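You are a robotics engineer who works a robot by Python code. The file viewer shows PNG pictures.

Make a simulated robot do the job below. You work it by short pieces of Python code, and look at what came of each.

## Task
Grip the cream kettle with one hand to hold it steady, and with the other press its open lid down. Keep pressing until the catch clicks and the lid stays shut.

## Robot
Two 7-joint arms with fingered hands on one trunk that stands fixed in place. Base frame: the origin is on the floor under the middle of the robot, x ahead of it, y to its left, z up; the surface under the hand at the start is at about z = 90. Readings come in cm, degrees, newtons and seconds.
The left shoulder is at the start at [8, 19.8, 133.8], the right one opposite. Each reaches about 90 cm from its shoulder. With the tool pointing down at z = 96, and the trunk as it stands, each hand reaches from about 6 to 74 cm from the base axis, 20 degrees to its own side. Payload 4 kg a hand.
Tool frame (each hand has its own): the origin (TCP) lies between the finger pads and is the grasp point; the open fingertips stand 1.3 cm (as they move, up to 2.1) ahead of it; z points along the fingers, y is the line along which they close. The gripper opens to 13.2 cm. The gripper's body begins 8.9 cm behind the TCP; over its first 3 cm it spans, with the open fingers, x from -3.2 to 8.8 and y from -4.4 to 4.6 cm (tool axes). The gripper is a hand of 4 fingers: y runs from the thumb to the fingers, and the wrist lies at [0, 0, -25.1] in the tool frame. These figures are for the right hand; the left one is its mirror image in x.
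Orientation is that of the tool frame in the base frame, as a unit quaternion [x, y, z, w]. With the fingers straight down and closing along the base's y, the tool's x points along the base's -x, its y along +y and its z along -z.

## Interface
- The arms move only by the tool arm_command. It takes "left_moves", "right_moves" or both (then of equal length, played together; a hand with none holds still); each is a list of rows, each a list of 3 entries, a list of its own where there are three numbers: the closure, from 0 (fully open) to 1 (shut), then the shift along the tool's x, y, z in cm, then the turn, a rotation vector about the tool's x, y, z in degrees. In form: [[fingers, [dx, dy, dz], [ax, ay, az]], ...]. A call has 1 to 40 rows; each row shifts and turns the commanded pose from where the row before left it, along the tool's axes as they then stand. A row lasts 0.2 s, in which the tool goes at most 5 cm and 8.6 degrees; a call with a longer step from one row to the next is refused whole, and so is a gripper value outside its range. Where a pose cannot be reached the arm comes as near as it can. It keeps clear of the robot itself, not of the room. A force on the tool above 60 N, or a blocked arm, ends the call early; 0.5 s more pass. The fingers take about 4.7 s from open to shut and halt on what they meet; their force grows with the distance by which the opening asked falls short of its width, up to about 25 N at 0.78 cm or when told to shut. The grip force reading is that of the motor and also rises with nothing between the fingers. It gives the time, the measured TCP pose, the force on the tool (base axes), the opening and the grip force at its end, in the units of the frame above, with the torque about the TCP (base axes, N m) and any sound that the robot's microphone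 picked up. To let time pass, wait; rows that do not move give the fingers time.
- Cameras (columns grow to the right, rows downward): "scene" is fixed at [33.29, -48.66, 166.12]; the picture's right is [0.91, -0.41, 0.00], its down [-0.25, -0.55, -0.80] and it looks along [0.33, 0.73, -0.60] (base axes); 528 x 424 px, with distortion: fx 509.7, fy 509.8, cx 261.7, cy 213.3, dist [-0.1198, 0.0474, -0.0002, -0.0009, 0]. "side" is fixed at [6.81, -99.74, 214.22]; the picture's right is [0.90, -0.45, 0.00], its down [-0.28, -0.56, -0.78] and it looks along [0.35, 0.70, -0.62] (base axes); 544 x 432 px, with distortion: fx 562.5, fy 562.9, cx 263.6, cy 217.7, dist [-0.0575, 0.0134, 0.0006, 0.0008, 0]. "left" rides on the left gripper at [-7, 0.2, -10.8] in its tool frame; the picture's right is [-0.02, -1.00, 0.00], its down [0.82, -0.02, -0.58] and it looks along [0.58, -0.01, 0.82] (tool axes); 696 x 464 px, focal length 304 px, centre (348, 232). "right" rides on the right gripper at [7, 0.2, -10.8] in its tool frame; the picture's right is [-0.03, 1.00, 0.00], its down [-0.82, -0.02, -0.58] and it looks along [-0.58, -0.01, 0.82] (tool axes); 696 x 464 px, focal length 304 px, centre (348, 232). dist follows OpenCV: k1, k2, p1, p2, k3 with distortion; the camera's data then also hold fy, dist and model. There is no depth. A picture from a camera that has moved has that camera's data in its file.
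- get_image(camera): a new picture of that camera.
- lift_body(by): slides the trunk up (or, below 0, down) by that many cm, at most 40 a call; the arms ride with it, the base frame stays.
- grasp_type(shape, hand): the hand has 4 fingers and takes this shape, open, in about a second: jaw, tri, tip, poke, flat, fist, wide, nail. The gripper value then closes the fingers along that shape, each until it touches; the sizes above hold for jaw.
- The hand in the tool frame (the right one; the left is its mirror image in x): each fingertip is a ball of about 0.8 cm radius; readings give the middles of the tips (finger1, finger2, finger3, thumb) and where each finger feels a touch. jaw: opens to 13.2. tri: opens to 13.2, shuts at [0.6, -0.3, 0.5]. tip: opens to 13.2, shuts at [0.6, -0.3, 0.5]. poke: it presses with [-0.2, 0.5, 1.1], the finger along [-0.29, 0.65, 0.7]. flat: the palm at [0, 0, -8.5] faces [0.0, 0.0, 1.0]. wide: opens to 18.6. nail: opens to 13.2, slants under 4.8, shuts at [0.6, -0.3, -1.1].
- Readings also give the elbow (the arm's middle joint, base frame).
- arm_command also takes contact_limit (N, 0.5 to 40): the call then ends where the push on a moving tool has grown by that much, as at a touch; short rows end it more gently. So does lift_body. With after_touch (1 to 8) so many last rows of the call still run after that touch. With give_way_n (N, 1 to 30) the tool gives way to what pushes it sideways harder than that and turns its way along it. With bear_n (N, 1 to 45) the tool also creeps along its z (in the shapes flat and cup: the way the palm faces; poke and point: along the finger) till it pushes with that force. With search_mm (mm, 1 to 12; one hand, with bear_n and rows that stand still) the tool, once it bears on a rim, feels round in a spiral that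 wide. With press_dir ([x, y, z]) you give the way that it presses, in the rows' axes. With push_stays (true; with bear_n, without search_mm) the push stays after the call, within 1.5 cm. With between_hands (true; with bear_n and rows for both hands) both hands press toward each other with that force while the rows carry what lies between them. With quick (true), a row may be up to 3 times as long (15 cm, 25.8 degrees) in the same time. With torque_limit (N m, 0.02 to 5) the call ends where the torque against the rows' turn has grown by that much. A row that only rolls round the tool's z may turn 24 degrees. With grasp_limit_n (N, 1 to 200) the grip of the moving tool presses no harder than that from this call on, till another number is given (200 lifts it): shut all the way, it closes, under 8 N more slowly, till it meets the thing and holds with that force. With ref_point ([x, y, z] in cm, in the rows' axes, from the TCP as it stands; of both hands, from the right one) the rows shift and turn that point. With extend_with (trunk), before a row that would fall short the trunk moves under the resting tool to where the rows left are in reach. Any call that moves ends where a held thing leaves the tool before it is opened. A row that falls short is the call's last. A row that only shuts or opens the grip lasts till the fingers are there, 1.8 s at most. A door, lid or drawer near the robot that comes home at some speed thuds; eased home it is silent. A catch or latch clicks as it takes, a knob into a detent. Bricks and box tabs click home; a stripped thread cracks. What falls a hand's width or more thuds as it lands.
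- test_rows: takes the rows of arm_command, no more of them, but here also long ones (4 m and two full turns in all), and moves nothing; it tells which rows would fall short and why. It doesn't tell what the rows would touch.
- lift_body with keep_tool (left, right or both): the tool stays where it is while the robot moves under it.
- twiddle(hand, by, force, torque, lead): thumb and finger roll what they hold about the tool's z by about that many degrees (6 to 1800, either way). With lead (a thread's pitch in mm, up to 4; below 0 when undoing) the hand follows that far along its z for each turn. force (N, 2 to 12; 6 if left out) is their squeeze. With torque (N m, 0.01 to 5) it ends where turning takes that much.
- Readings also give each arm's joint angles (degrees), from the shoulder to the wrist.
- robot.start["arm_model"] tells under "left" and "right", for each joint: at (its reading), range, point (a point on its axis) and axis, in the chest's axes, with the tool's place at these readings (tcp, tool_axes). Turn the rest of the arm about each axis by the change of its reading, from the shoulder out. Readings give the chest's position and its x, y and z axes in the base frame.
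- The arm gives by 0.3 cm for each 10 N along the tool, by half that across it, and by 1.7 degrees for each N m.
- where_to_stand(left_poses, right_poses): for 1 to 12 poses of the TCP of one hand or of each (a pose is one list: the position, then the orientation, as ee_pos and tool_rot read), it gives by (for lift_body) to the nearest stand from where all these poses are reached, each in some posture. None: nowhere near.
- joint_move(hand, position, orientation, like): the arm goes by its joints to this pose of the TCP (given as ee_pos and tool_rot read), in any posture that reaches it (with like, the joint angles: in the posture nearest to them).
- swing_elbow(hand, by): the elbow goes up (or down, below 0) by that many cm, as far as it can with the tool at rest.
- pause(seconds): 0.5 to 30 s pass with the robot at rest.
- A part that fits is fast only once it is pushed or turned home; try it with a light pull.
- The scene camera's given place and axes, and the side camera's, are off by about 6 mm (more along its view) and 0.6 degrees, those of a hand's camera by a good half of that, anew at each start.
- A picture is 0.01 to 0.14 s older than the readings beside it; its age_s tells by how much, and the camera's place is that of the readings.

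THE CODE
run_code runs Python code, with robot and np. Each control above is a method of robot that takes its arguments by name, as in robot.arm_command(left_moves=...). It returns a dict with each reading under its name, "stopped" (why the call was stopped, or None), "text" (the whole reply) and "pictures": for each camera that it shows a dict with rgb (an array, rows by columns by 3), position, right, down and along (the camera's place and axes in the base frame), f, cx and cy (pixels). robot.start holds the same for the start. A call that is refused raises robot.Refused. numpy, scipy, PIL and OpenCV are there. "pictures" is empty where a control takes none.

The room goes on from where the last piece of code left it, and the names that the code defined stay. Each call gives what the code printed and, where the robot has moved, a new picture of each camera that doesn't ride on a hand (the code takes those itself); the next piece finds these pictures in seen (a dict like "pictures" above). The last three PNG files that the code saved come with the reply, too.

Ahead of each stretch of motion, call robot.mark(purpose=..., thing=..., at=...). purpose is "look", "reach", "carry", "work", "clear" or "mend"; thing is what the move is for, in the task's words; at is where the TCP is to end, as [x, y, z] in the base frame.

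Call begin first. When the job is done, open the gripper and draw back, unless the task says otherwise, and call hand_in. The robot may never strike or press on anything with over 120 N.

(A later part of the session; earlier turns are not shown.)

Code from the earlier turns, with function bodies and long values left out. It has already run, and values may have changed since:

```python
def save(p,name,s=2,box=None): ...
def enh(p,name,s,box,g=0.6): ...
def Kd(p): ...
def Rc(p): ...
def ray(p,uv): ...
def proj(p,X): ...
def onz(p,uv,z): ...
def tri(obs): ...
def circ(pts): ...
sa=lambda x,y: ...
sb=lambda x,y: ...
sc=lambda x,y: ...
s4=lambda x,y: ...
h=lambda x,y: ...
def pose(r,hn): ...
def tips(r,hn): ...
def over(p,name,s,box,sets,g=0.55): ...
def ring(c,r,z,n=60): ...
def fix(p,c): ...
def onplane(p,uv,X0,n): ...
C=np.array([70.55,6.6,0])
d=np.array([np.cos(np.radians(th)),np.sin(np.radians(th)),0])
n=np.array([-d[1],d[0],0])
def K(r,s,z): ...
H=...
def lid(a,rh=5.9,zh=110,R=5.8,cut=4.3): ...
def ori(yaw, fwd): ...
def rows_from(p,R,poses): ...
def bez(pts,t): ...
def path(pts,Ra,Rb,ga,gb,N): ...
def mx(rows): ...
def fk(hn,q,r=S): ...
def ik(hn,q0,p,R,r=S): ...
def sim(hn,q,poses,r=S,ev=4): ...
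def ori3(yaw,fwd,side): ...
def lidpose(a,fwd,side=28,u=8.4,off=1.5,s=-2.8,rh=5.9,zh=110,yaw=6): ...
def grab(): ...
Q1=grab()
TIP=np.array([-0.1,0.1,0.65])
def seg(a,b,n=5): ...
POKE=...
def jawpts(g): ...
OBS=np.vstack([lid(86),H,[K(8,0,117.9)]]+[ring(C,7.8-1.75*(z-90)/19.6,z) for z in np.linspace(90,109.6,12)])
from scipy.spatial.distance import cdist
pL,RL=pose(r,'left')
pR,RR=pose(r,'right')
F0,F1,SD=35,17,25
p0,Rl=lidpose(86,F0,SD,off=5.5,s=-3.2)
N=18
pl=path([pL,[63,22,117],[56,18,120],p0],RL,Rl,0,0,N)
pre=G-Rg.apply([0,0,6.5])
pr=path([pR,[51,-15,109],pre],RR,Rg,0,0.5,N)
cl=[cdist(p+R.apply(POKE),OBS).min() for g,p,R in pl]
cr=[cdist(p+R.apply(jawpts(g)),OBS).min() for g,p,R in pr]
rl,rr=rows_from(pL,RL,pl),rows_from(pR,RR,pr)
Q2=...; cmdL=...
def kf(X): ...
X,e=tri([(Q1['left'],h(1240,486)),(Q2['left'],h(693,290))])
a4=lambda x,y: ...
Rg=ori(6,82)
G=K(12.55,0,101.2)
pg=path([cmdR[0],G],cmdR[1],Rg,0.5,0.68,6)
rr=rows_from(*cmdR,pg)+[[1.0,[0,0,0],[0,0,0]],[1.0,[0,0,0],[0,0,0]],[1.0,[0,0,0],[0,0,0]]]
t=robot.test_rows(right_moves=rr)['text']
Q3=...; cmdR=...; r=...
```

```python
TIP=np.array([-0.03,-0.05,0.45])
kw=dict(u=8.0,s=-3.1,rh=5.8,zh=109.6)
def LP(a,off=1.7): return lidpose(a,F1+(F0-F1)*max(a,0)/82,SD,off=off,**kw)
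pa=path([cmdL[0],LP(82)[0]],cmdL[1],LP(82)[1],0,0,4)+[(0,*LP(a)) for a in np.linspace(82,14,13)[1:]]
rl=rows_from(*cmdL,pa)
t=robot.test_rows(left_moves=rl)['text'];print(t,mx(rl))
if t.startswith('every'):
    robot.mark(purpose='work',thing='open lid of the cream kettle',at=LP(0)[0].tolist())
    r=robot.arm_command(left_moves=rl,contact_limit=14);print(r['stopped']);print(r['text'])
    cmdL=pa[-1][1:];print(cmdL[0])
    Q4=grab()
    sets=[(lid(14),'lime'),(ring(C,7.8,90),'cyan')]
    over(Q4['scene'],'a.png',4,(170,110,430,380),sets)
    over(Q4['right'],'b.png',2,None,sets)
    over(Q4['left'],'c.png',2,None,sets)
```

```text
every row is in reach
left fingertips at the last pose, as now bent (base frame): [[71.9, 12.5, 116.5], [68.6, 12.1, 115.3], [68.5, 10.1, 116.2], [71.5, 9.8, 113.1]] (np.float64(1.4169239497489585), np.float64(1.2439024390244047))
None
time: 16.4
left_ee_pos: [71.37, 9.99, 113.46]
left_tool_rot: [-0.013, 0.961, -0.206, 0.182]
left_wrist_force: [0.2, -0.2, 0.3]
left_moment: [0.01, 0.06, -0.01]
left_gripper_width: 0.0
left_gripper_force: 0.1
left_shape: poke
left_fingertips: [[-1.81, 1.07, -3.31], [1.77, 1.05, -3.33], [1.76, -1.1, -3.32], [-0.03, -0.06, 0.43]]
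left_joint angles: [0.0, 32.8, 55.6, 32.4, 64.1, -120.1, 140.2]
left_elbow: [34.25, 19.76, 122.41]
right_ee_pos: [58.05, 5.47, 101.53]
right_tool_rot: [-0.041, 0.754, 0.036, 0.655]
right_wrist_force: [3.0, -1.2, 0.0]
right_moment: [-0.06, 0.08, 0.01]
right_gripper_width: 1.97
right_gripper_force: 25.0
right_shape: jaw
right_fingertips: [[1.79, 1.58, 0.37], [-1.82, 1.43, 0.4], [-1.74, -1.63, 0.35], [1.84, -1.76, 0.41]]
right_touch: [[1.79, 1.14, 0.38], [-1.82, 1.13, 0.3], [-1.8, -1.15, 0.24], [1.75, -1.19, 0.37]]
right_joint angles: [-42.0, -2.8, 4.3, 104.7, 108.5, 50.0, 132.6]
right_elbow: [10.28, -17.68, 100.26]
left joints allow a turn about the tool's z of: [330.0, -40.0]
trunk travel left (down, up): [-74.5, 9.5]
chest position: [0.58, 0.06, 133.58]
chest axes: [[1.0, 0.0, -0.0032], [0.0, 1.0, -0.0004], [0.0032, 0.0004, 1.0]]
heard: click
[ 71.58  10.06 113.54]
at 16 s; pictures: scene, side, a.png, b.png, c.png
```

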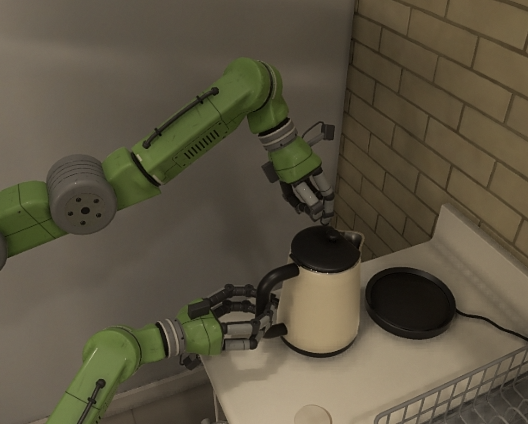

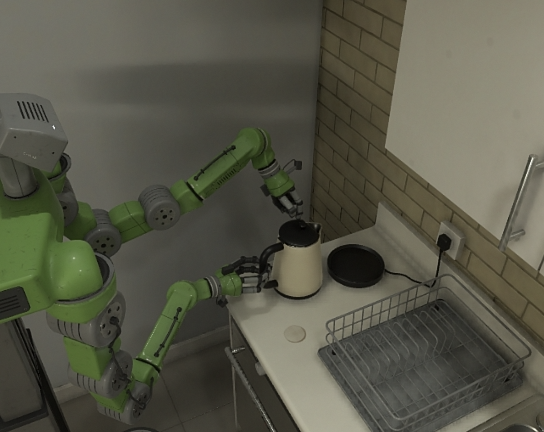

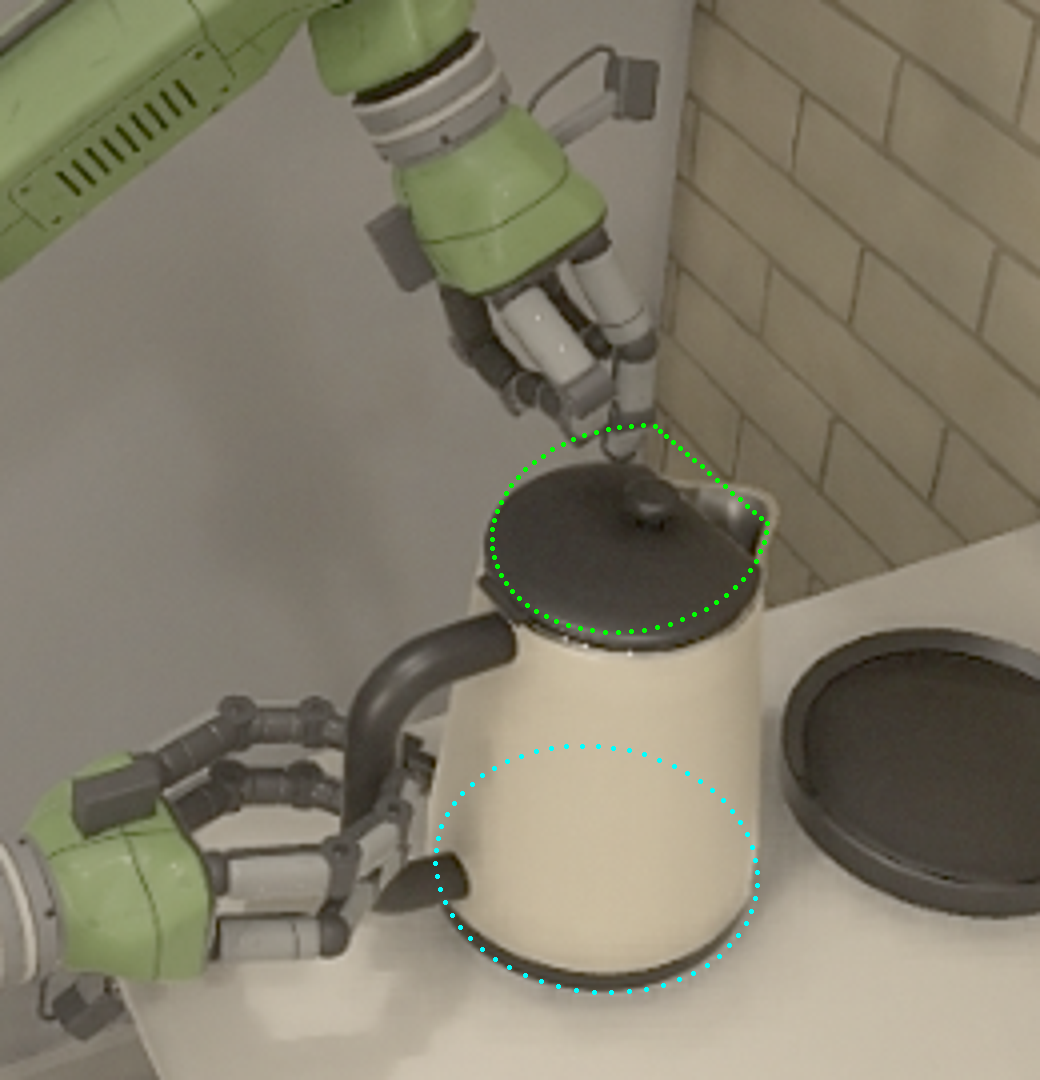

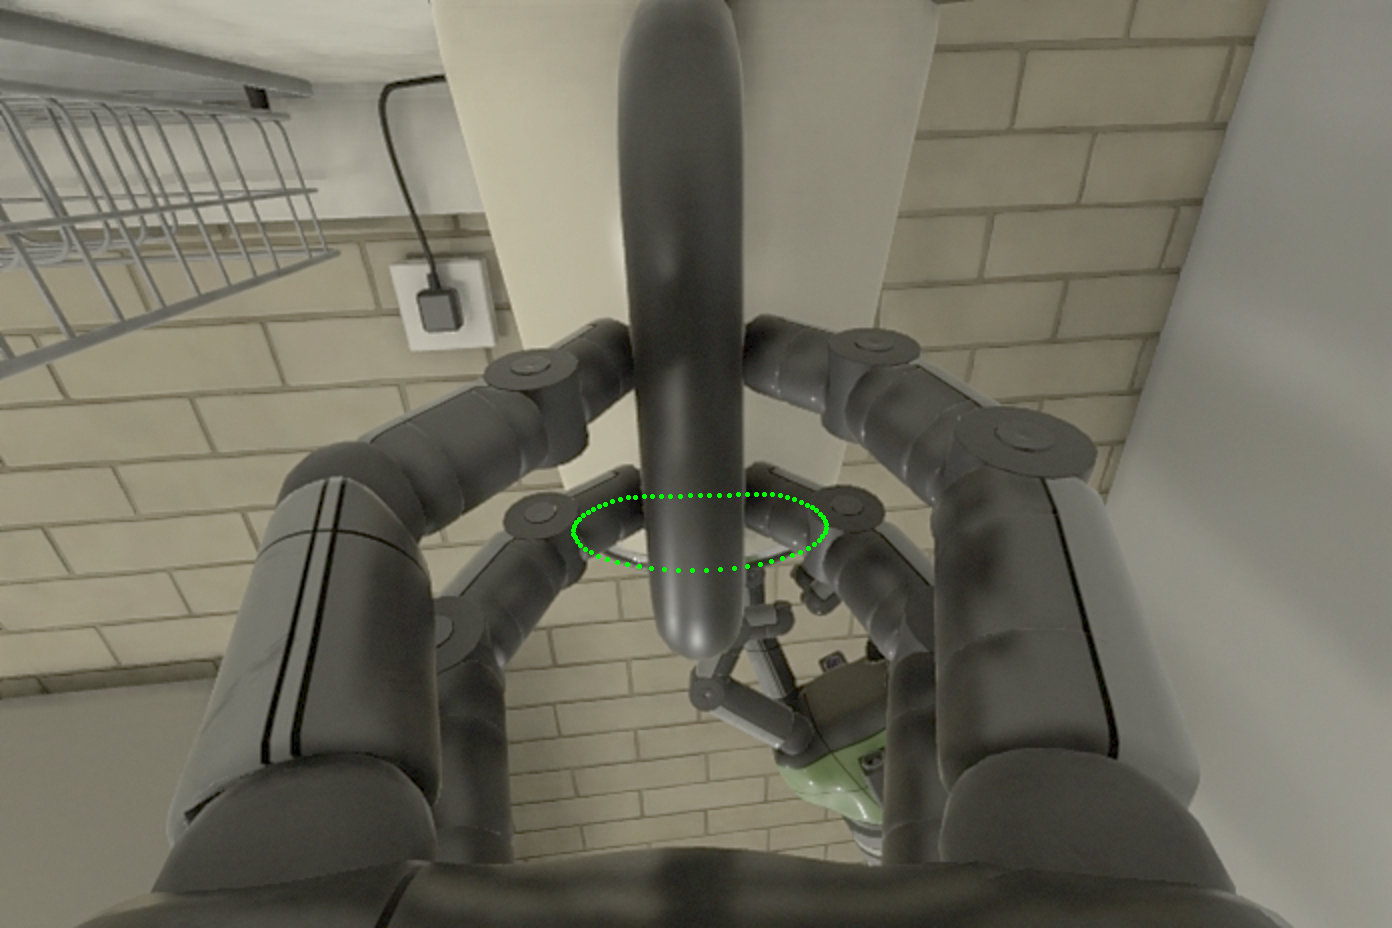

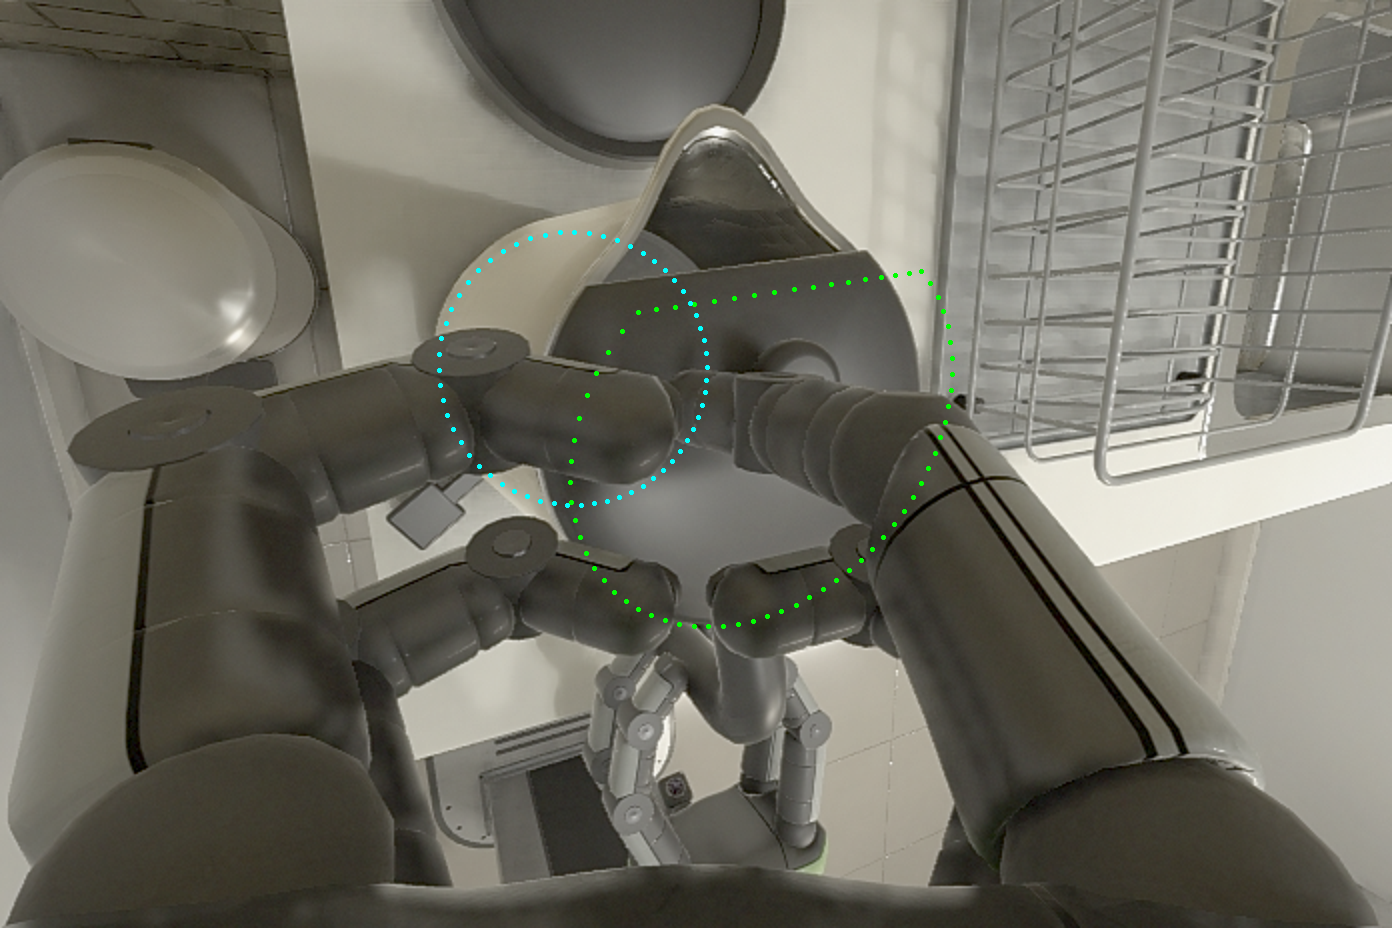

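```python
enh(Q4['scene'],'a.png',12,(280,210,375,285),0.5)
enh(Q4['left'],'b.png',5,(255,40,475,220),0.55)
enh(Q3['scene'],'c.png',12,(280,210,375,285),0.5)
a5=lambda x,y:(170+x/4,110+y/4)
print(kf(onplane(Q4['scene'],a5(651,495),C,n)))
for u,s in [((585,287),-4.1),((866,251),4.1)]:
    print([kf(onz(Q4['left'],h(*u),z)) for z in (109.5,110,110.5,111)])
```

```text
[ -0.88  -0.   112.58]
[array([ -4.67,  -4.14, 109.5 ]), array([ -4.66,  -4.26, 110.  ]), array([ -4.66,  -4.39, 110.5 ]), array([ -4.65,  -4.52, 111.  ])]
[array([ -4.7 ,   4.54, 109.5 ]), array([ -4.69,   4.14, 110.  ]), array([ -4.68,   3.73, 110.5 ]), array([ -4.68,   3.32, 111.  ])]
at 16 s; pictures: a.png, b.png, c.png
```

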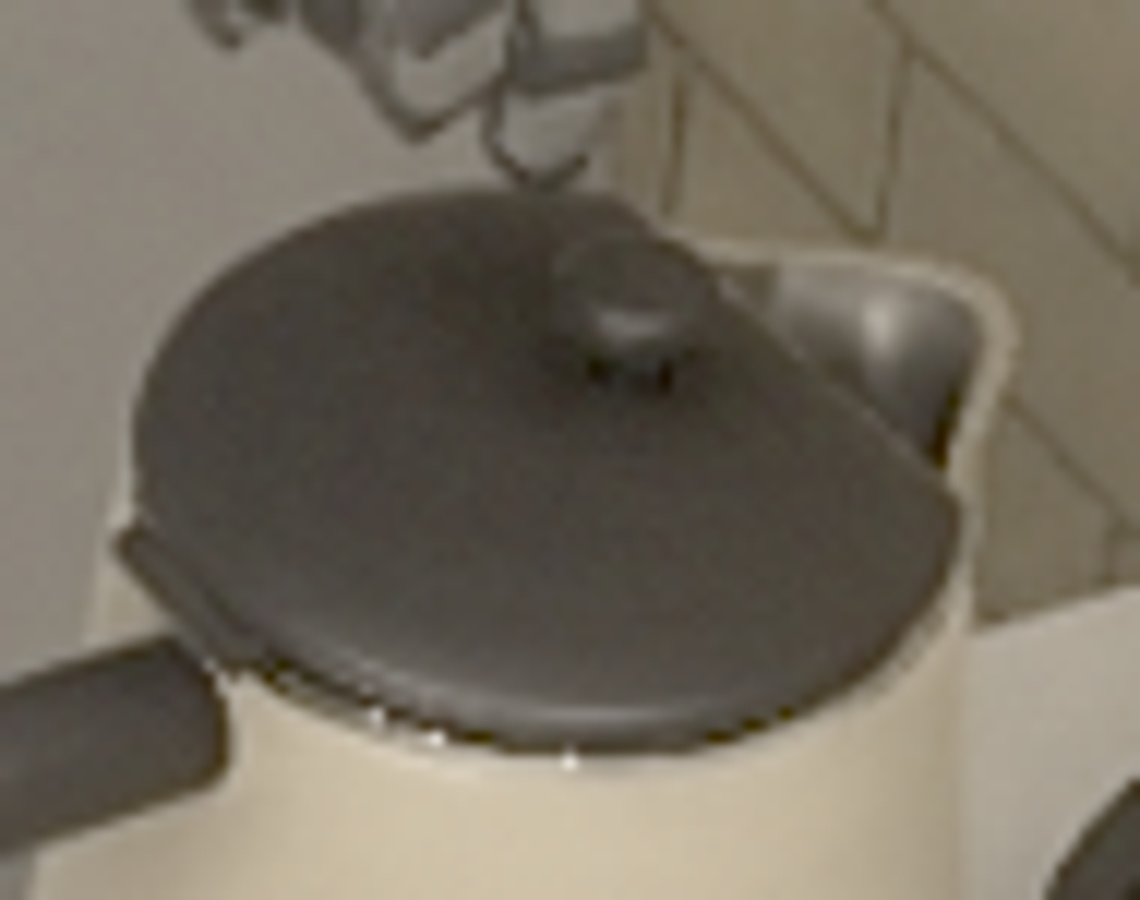

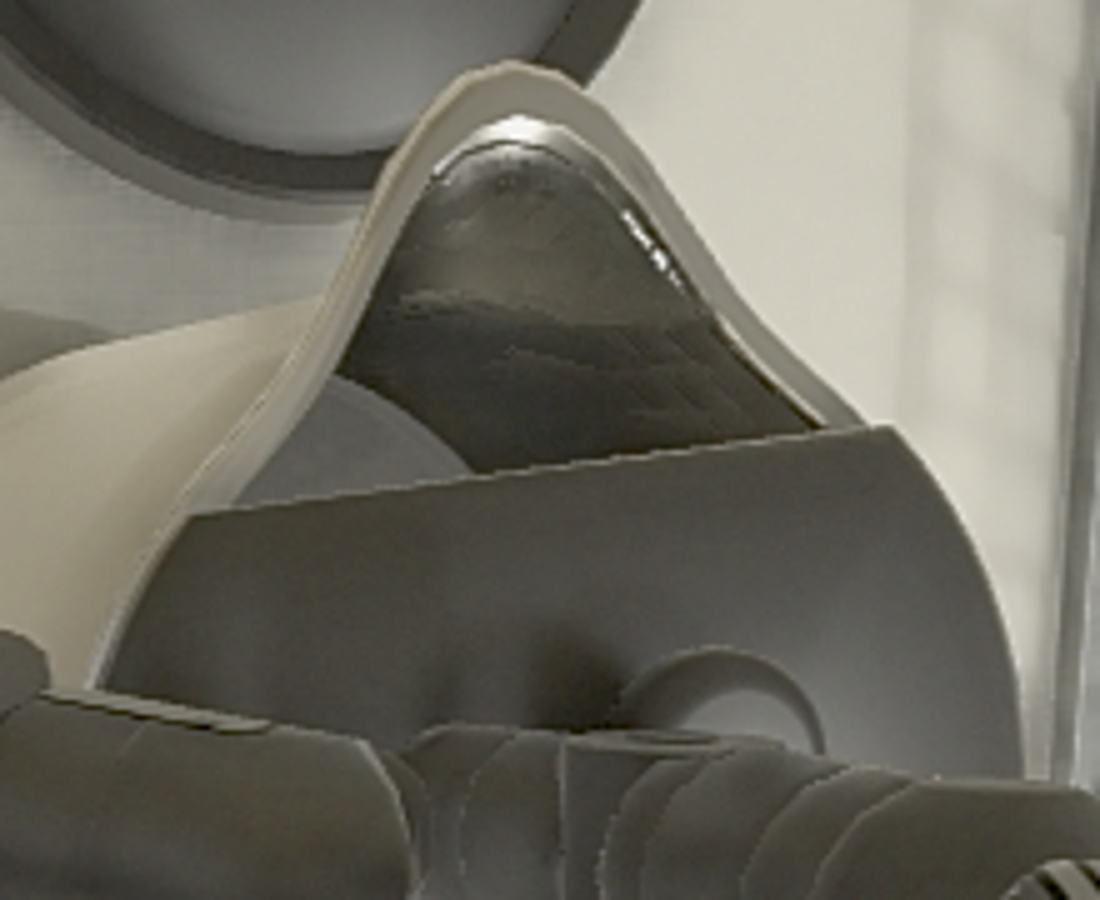

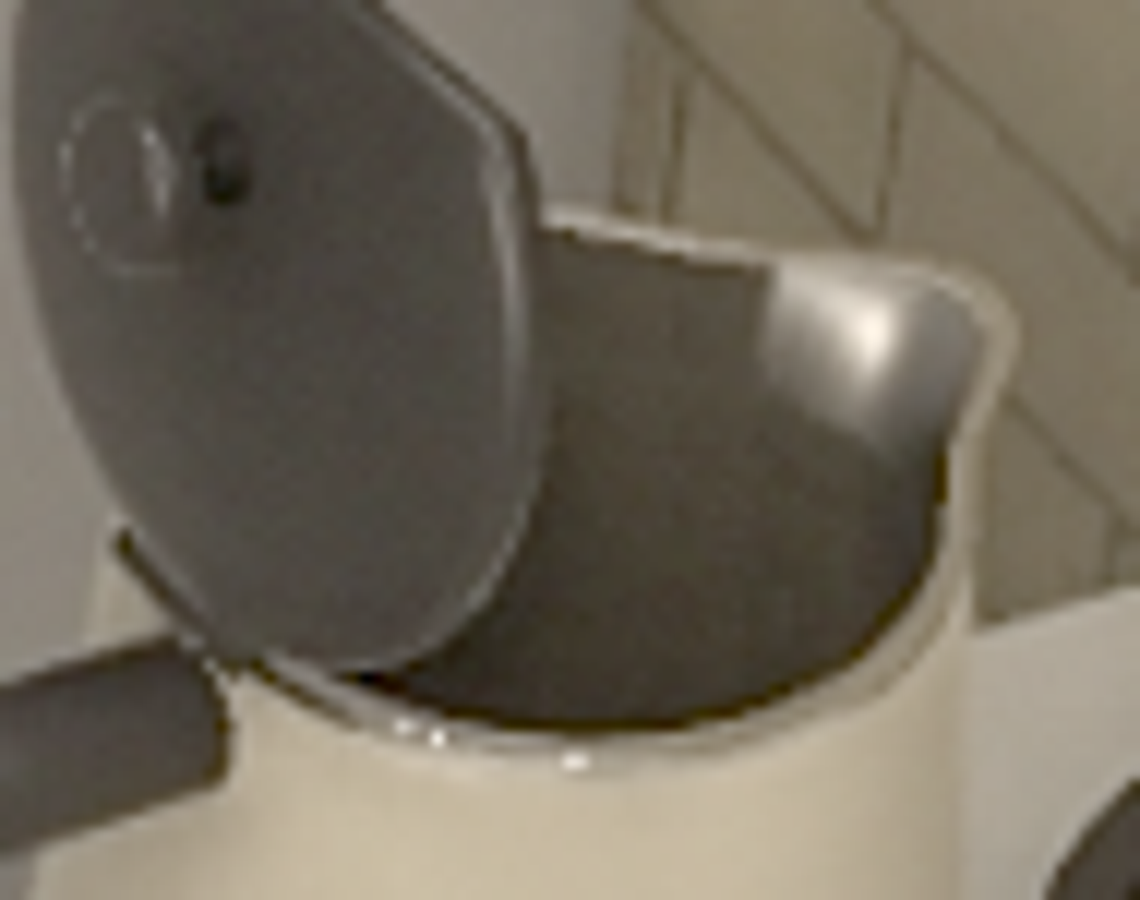

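```python
pa=[(0,*LP(a)) for a in (10.5,7,4,2,0.5,-1,-2.5,-4,-5.5,-7)]
rl=rows_from(*cmdL,pa)
robot.mark(purpose='work',thing='lid of the cream kettle',at=LP(-2)[0].tolist())
r=robot.arm_command(left_moves=rl,contact_limit=8);print(r['stopped']);print(r['text'])
Q5=grab()
enh(Q5['scene'],'a.png',12,(280,210,375,285),0.5)
enh(Q5['left'],'b.png',2,None,0.55)
```

```text
stopped in row 9 (left hand): the force on the tool changed by as much as was asked; the commanded pose now lies on the row's line, as far along as the tool got
time: 18.7
left_ee_pos: [72.18, 10.16, 111.84]
left_tool_rot: [-0.017, 0.965, -0.207, 0.16]
left_wrist_force: [-1.3, -0.6, 2.0]
left_moment: [0.03, 0.0, 0.01]
left_gripper_width: 0.0
left_gripper_force: 0.1
left_shape: poke
left_fingertips: [[-1.81, 1.07, -3.31], [1.77, 1.05, -3.33], [1.76, -1.1, -3.32], [0.02, 0.03, 0.56]]
left_touch: [-, -, -, [-0.16, -0.05, 1.65]]
left_joint angles: [0.2, 37.1, 51.0, 28.7, 63.4, -118.4, 138.7]
left_elbow: [34.92, 19.77, 123.44]
right_ee_pos: [58.07, 5.47, 101.53]
right_tool_rot: [-0.04, 0.755, 0.035, 0.654]
right_wrist_force: [1.4, 0.4, -0.5]
right_moment: [-0.05, 0.09, -0.05]
right_gripper_width: 1.96
right_gripper_force: 24.9
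right_shape: jaw
right_fingertips: [[1.79, 1.58, 0.37], [-1.82, 1.43, 0.4], [-1.74, -1.63, 0.35], [1.79, -1.66, 0.42]]
right_touch: [[1.79, 1.05, 0.42], [-1.73, 1.17, 0.19], [-1.82, -1.09, 0.29], [1.85, -1.2, 0.39]]
right_joint angles: [-41.8, -2.8, 4.4, 104.6, 108.7, 49.8, 132.5]
right_elbow: [10.28, -17.68, 100.26]
left joints allow a turn about the tool's z of: [320.0, -40.0]
trunk travel left (down, up): [-74.5, 9.5]
chest position: [0.29, 0.22, 133.57]
chest axes: [[1.0, 0.0001, -0.0025], [-0.0001, 1.0, -0.0005], [0.0025, 0.0005, 1.0]]
stopped in row 9 (left hand): the force on the tool changed by as much as was asked; the commanded pose now lies on the row's line, as far along as the tool got
at 19 s; pictures: scene, side, a.png, b.png
```

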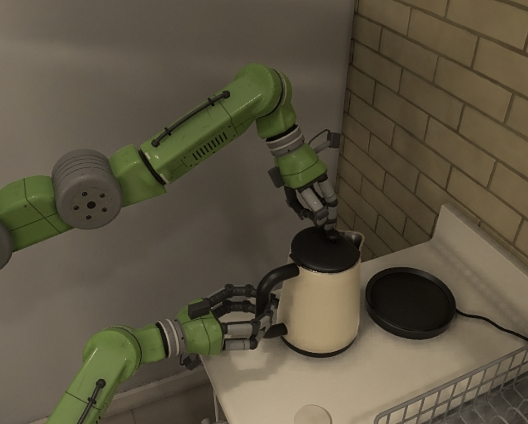

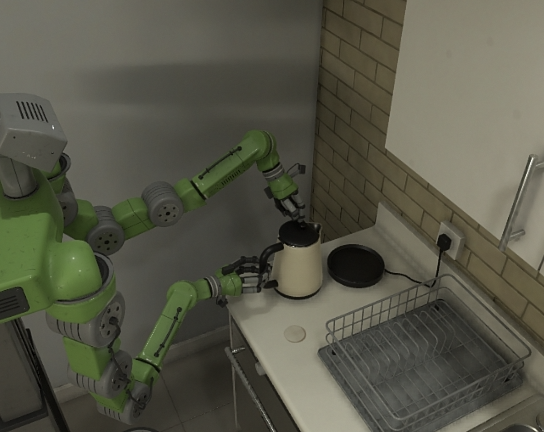

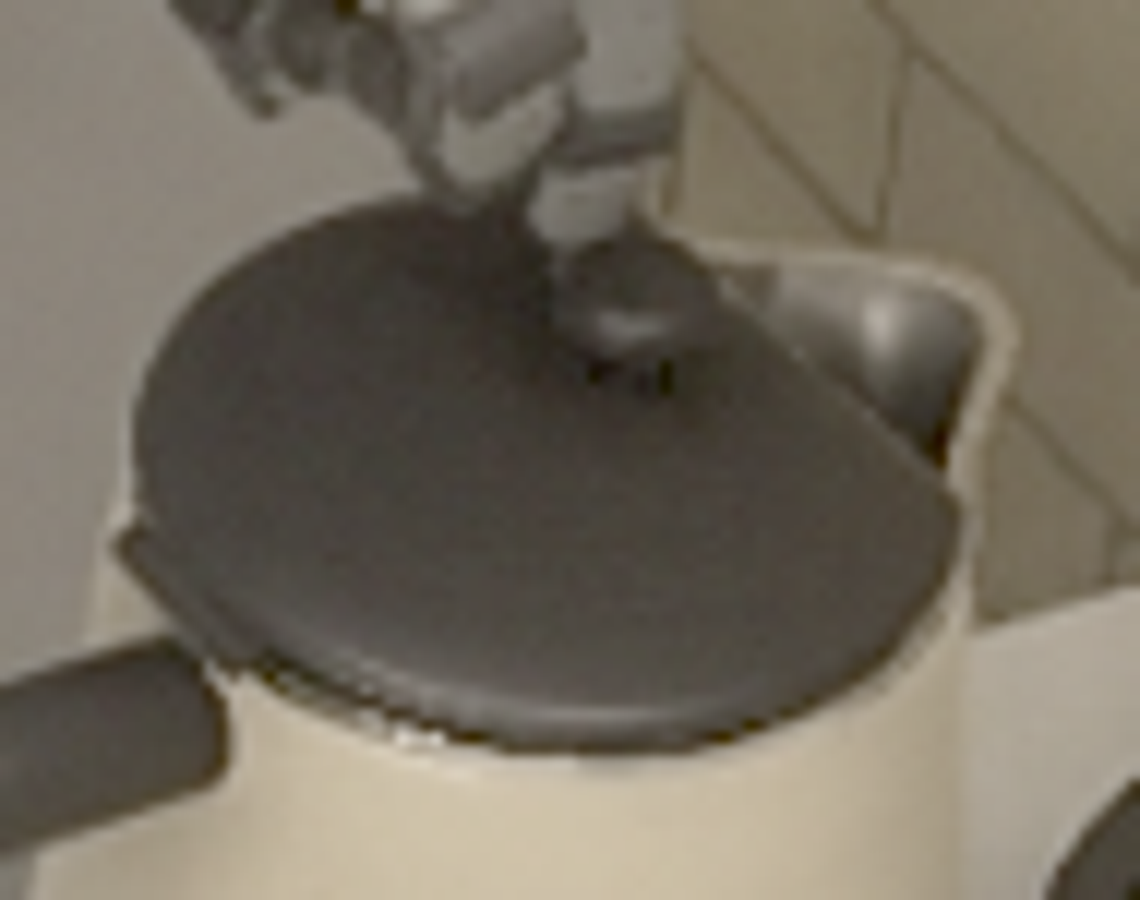

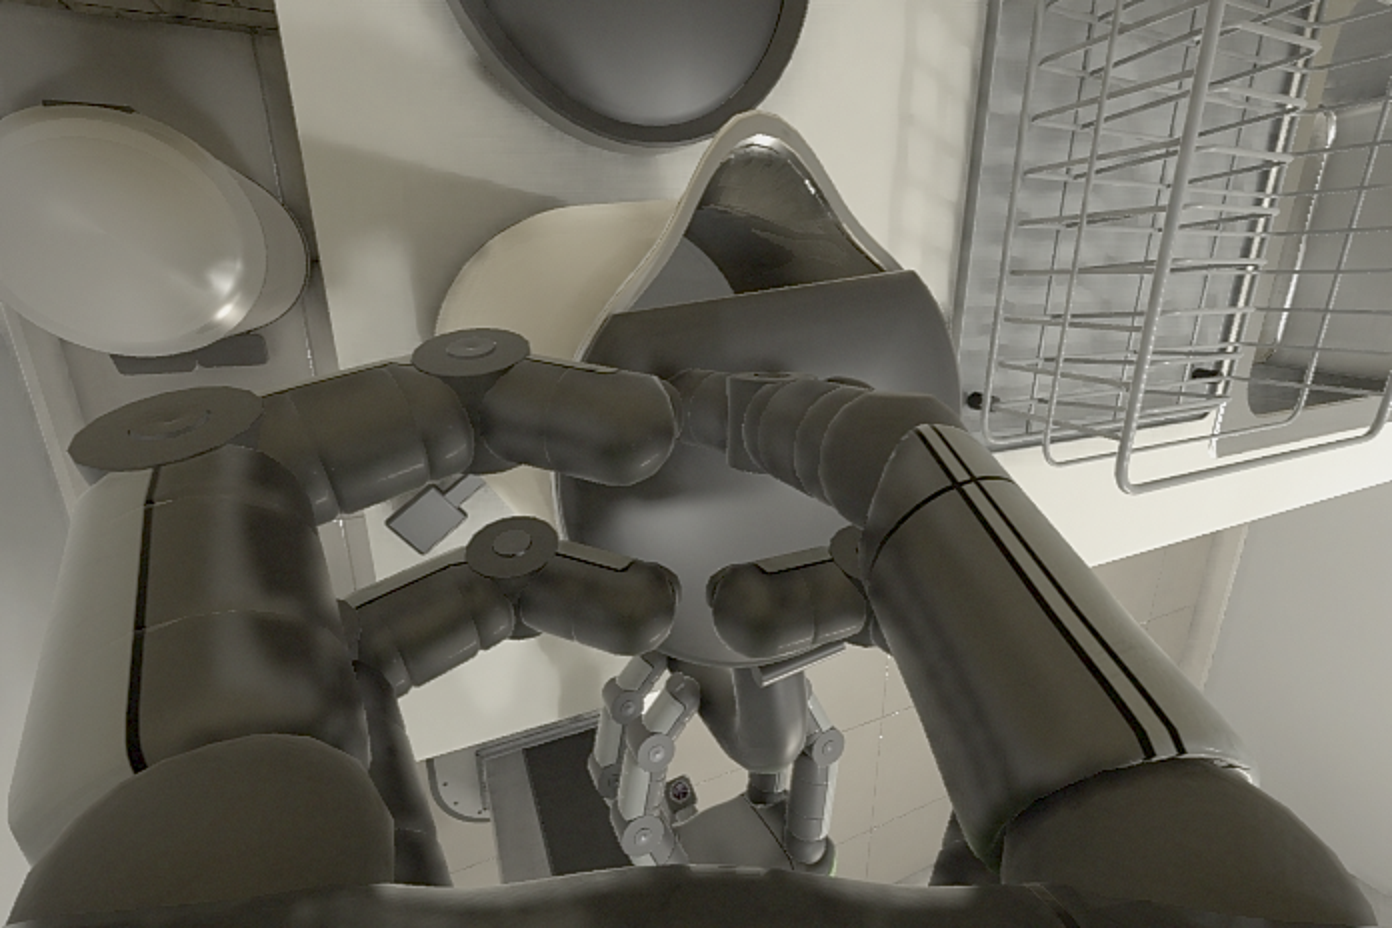

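```python
pL,RL=pose(r,'left')
endL=np.array([65,17,122.])
pa=path([pL,pL+[-1,1,6],endL],RL,ori3(6,30,25),0,0,7)
rl=rows_from(pL,RL,pa)
t=robot.test_rows(left_moves=rl)['text'];print(t,mx(rl))
if t.startswith('every'):
    robot.mark(purpose='clear',thing='lid of the cream kettle',at=endL.tolist())
    r=robot.arm_command(left_moves=rl);print(r['text'])
    Q6=grab()
    enh(Q6['scene'],'a.png',12,(280,210,375,285),0.5)
```

```text
every row is in reach
left fingertips at the last pose, as now bent (base frame): [[65.0, 19.3, 125.0], [61.9, 19.0, 123.3], [61.6, 16.9, 124.1], [65.2, 16.7, 121.5]] (np.float64(2.640431078704465), np.float64(2.211795819892549))
time: 20.5
left_ee_pos: [64.86, 16.94, 121.95]
left_tool_rot: [0.006, 0.945, -0.194, 0.262]
left_wrist_force: [0.9, 0.5, 0.0]
left_moment: [-0.02, 0.0, 0.0]
left_gripper_width: 0.0
left_gripper_force: 0.1
left_shape: poke
left_fingertips: [[-1.81, 1.07, -3.31], [1.77, 1.05, -3.33], [1.76, -1.1, -3.32], [0.04, 0.11, 0.43]]
left_joint angles: [8.2, 15.0, 81.3, 39.2, 75.4, -132.4, 143.8]
left_elbow: [28.32, 22.6, 122.48]
right_ee_pos: [58.07, 5.46, 101.53]
right_tool_rot: [-0.04, 0.755, 0.036, 0.654]
right_wrist_force: [0.4, -0.5, 0.4]
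right_moment: [-0.05, 0.1, 0.0]
right_gripper_width: 1.96
right_gripper_force: 24.8
right_shape: jaw
right_fingertips: [[1.79, 1.58, 0.37], [-1.82, 1.43, 0.4], [-1.74, -1.63, 0.35], [1.79, -1.66, 0.42]]
right_touch: [[1.84, 1.14, 0.41], [-1.77, 1.09, 0.25], [-1.8, -1.14, 0.32], [1.75, -1.19, 0.41]]
right_joint angles: [-41.8, -2.7, 4.3, 104.5, 108.8, 49.8, 132.5]
right_elbow: [10.28, -17.68, 100.26]
left joints allow a turn about the tool's z of: [350.0, -30.0]
trunk travel left (down, up): [-74.5, 9.5]
chest position: [0.25, 0.22, 133.57]
chest axes: [[1.0, -0.0001, -0.0021], [0.0001, 1.0, -0.0005], [0.0021, 0.0005, 1.0]]
at 20 s; pictures: scene, side, a.png
```

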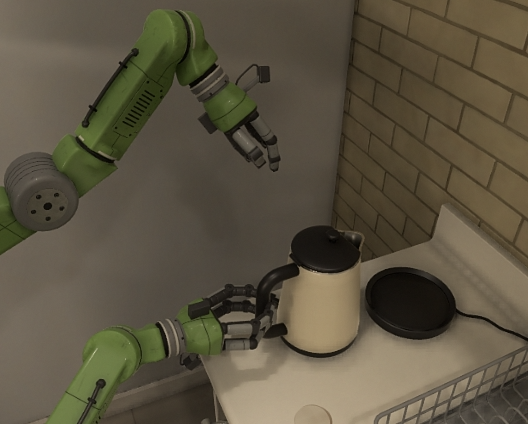

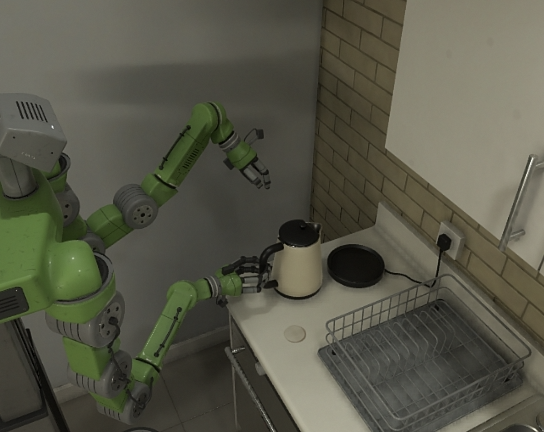

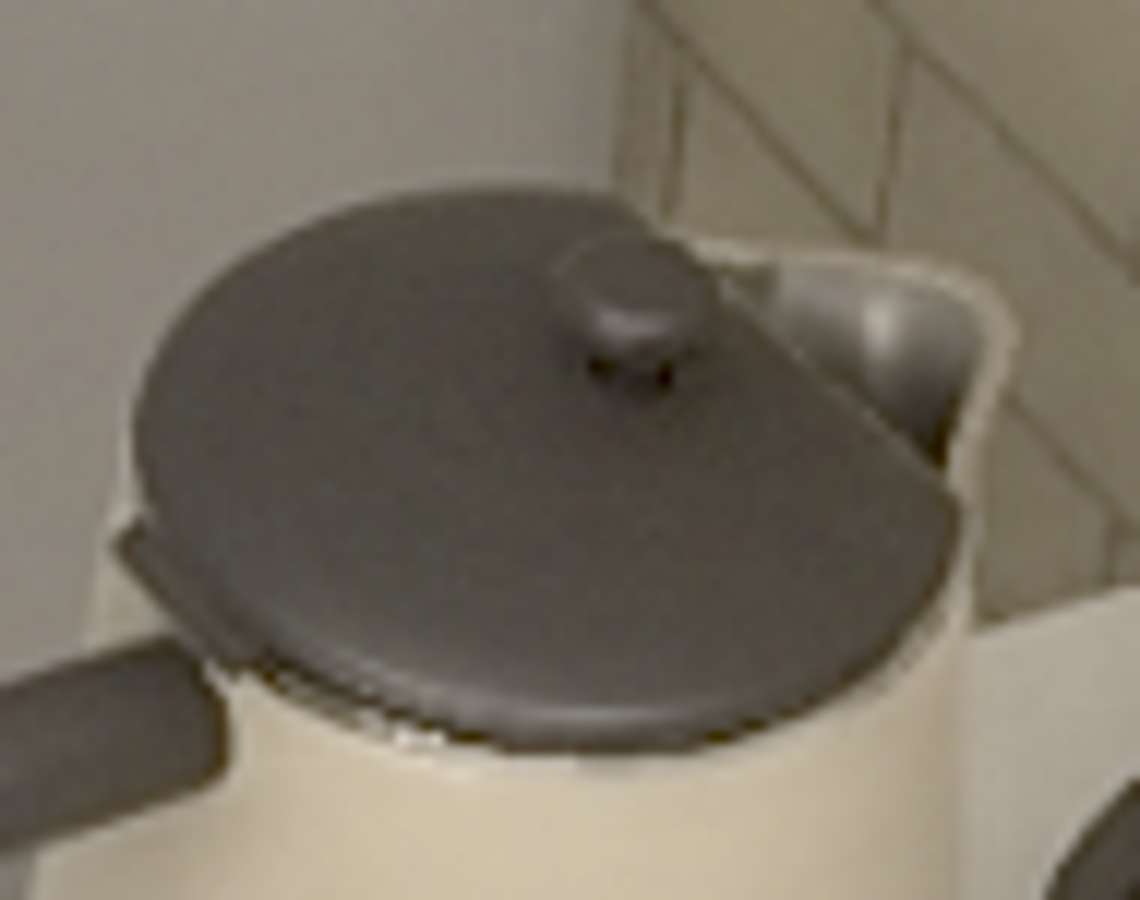

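```python
endR=np.array([47.5,1.5,105.])
pa=path([cmdR[0],[52,4.6,102.2],endR],cmdR[1],ori(12,70),0.55,0,9)
rr=[[0.6,[0,0,0],[0,0,0]]]+rows_from(*cmdR,pa)
t=robot.test_rows(right_moves=rr)['text'];print(t,mx(rr))
if t.startswith('every'):
    robot.mark(purpose='clear',thing='handle of the cream kettle',at=endR.tolist())
    r=robot.arm_command(right_moves=rr);print(r['text'])
    Q7=grab()
    over(Q7['scene'],'a.png',4,(170,150,430,400),[(ring(C,7.8,90),'cyan')])
    enh(Q7['left'],'b.png',2,None,0.55)
    print('switch expected at',proj(Q7['left'],[64.28,15.54,92])*2)
```

```text
every row is in reach
right fingertips at the last pose, as now bent (base frame): [[46.9, 3.1, 103.4], [48.1, 3.2, 106.8], [48.7, 0.2, 106.8], [47.5, -0.1, 103.4]] (np.float64(1.6421564731018505), np.float64(1.858108809236336))
time: 24.0
left_ee_pos: [64.87, 16.9, 121.93]
left_tool_rot: [0.006, 0.946, -0.193, 0.26]
left_wrist_force: [0.7, 0.8, -0.3]
left_moment: [0.02, 0.02, -0.02]
left_gripper_width: 0.0
left_gripper_force: 0.1
left_shape: poke
left_fingertips: [[-1.81, 1.07, -3.31], [1.77, 1.05, -3.33], [1.76, -1.1, -3.32], [0.04, 0.11, 0.43]]
left_joint angles: [8.1, 15.3, 81.1, 38.9, 75.4, -132.5, 143.8]
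left_elbow: [28.36, 22.75, 122.66]
right_ee_pos: [47.57, 1.45, 105.34]
right_tool_rot: [-0.087, 0.815, 0.063, 0.57]
right_wrist_force: [0.4, -0.1, -0.7]
right_moment: [0.02, 0.06, -0.02]
right_gripper_width: 12.27
right_gripper_force: 0.1
right_shape: jaw
right_fingertips: [[1.92, 7.28, 0.47], [-1.8, 7.38, 0.46], [-1.8, -7.23, 0.54], [1.8, -7.33, 0.43]]
right_joint angles: [-44.9, -22.4, 15.2, 129.2, 124.7, 71.2, 102.1]
right_elbow: [4.7, -23.22, 100.87]
right joints allow a turn about the tool's z of: [70.0, -290.0]
trunk travel left (down, up): [-74.5, 9.5]
chest position: [0.1, -0.01, 133.54]
chest axes: [[1.0, 0.0, -0.0017], [0.0, 1.0, -0.0003], [0.0017, 0.0003, 1.0]]
switch expected at [[548.75 438.31]]
at 24 s; pictures: scene, side, a.png, b.png
```

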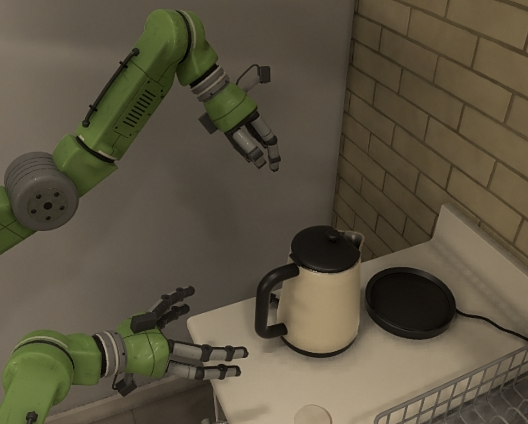

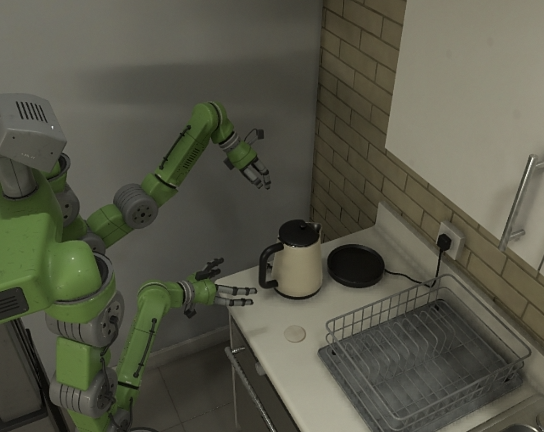

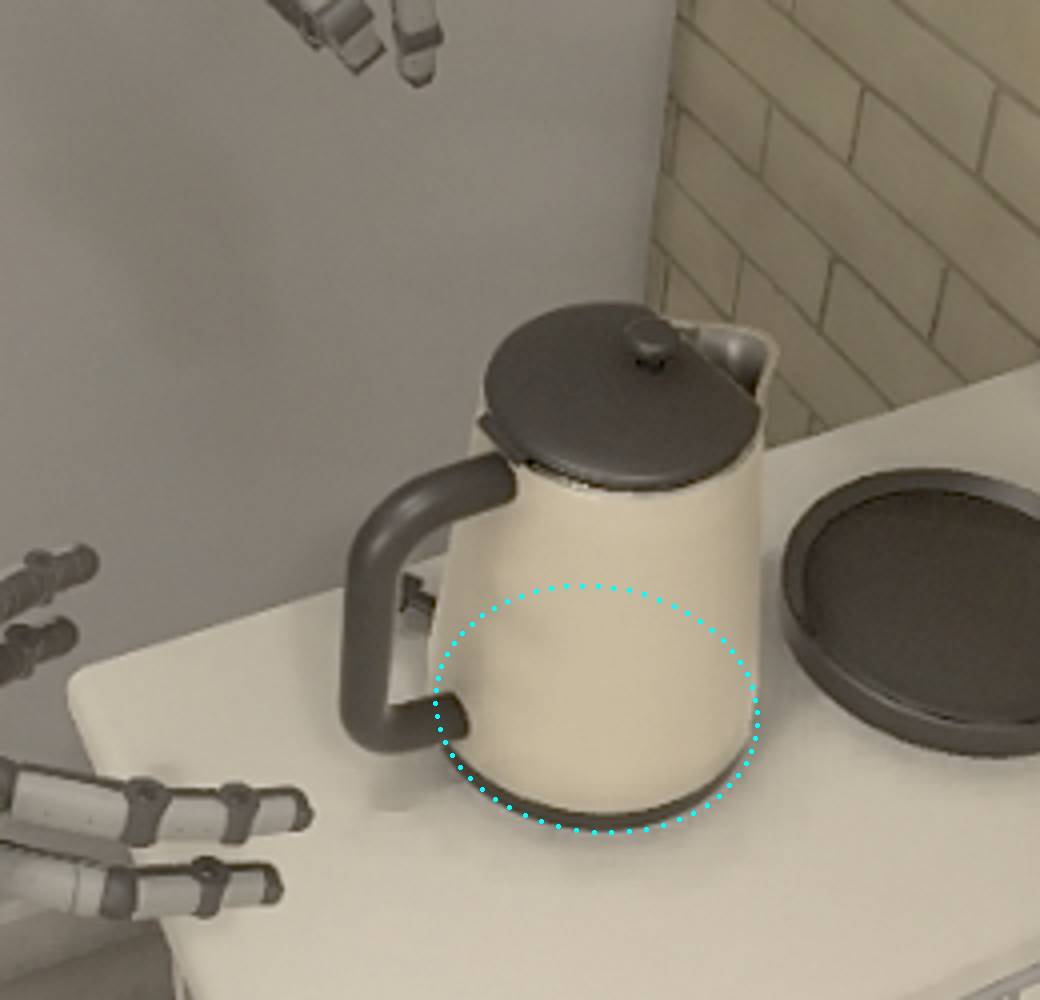

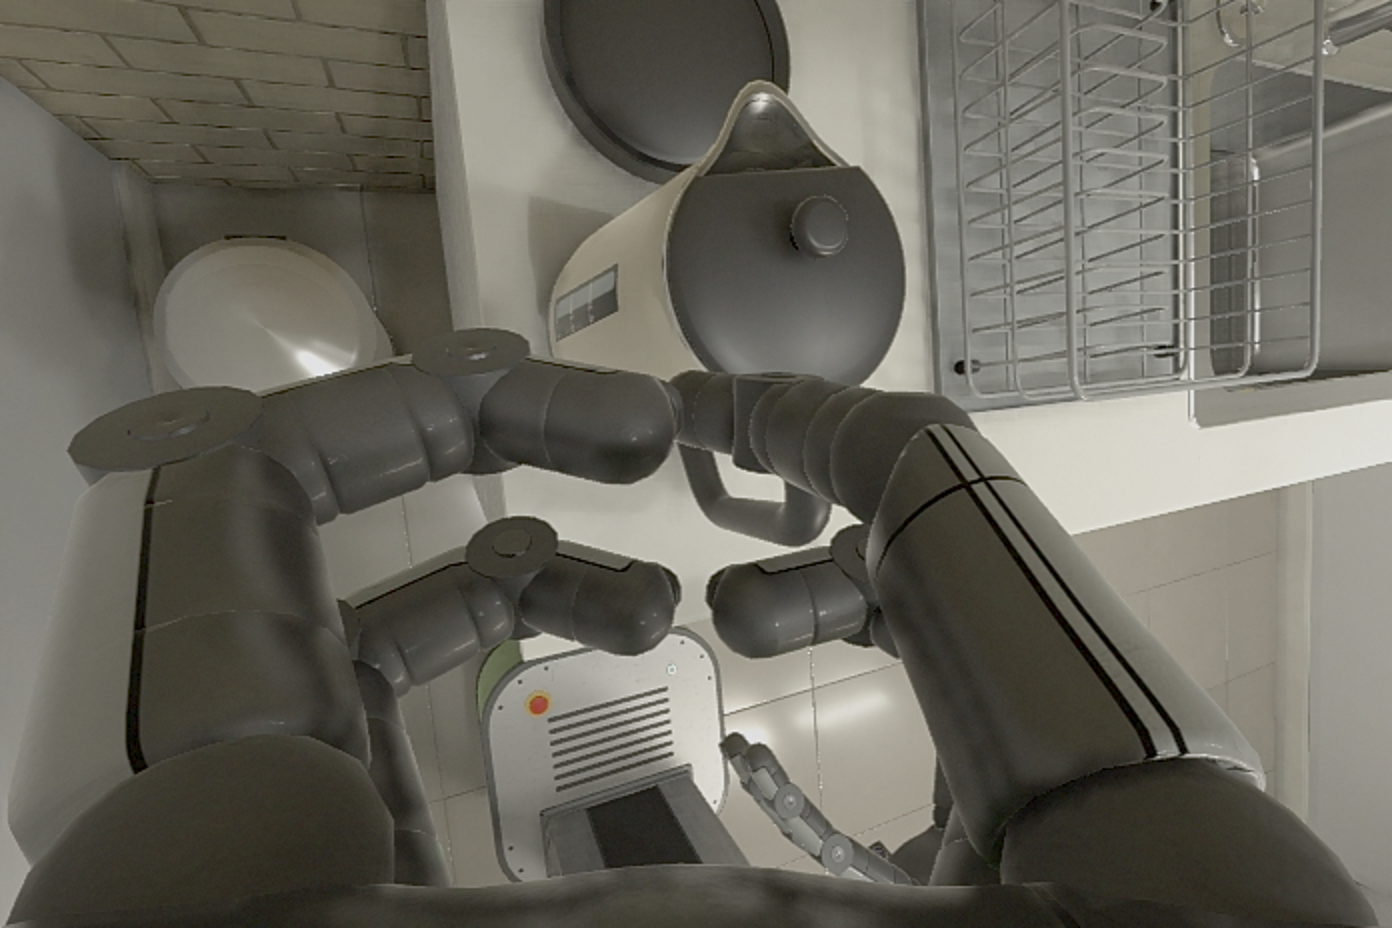

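```python
robot.mark(purpose='clear',thing='lid of the cream kettle',at=endL.tolist())
r=robot.grasp_type(shape='jaw',hand='left');print(r['left_gripper_width'],r['right_gripper_width'],r['left_wrist_force'],'heard' in r['text'])
```

```text
12.91 13.19 [-0.1, -0.5, -0.4] False
at 25 s; pictures: scene, side
```

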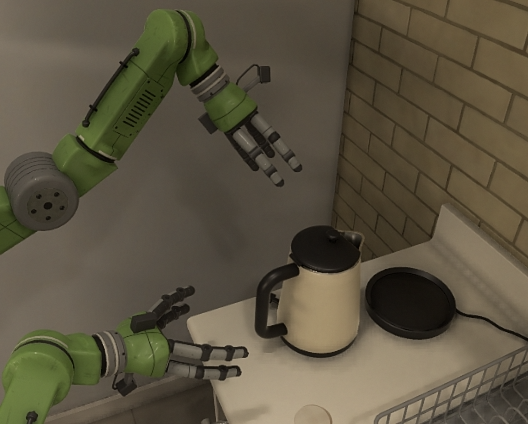

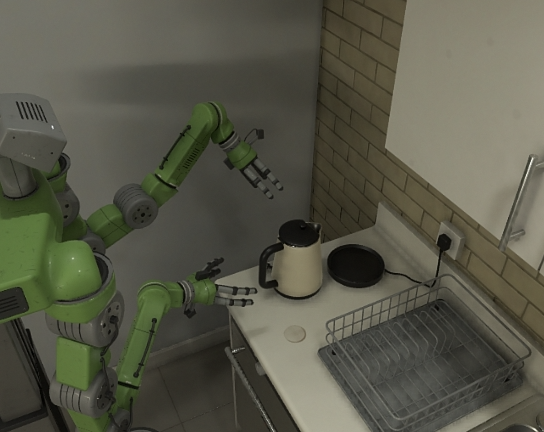

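Request:
hand_in()

```text
Handed in.
```

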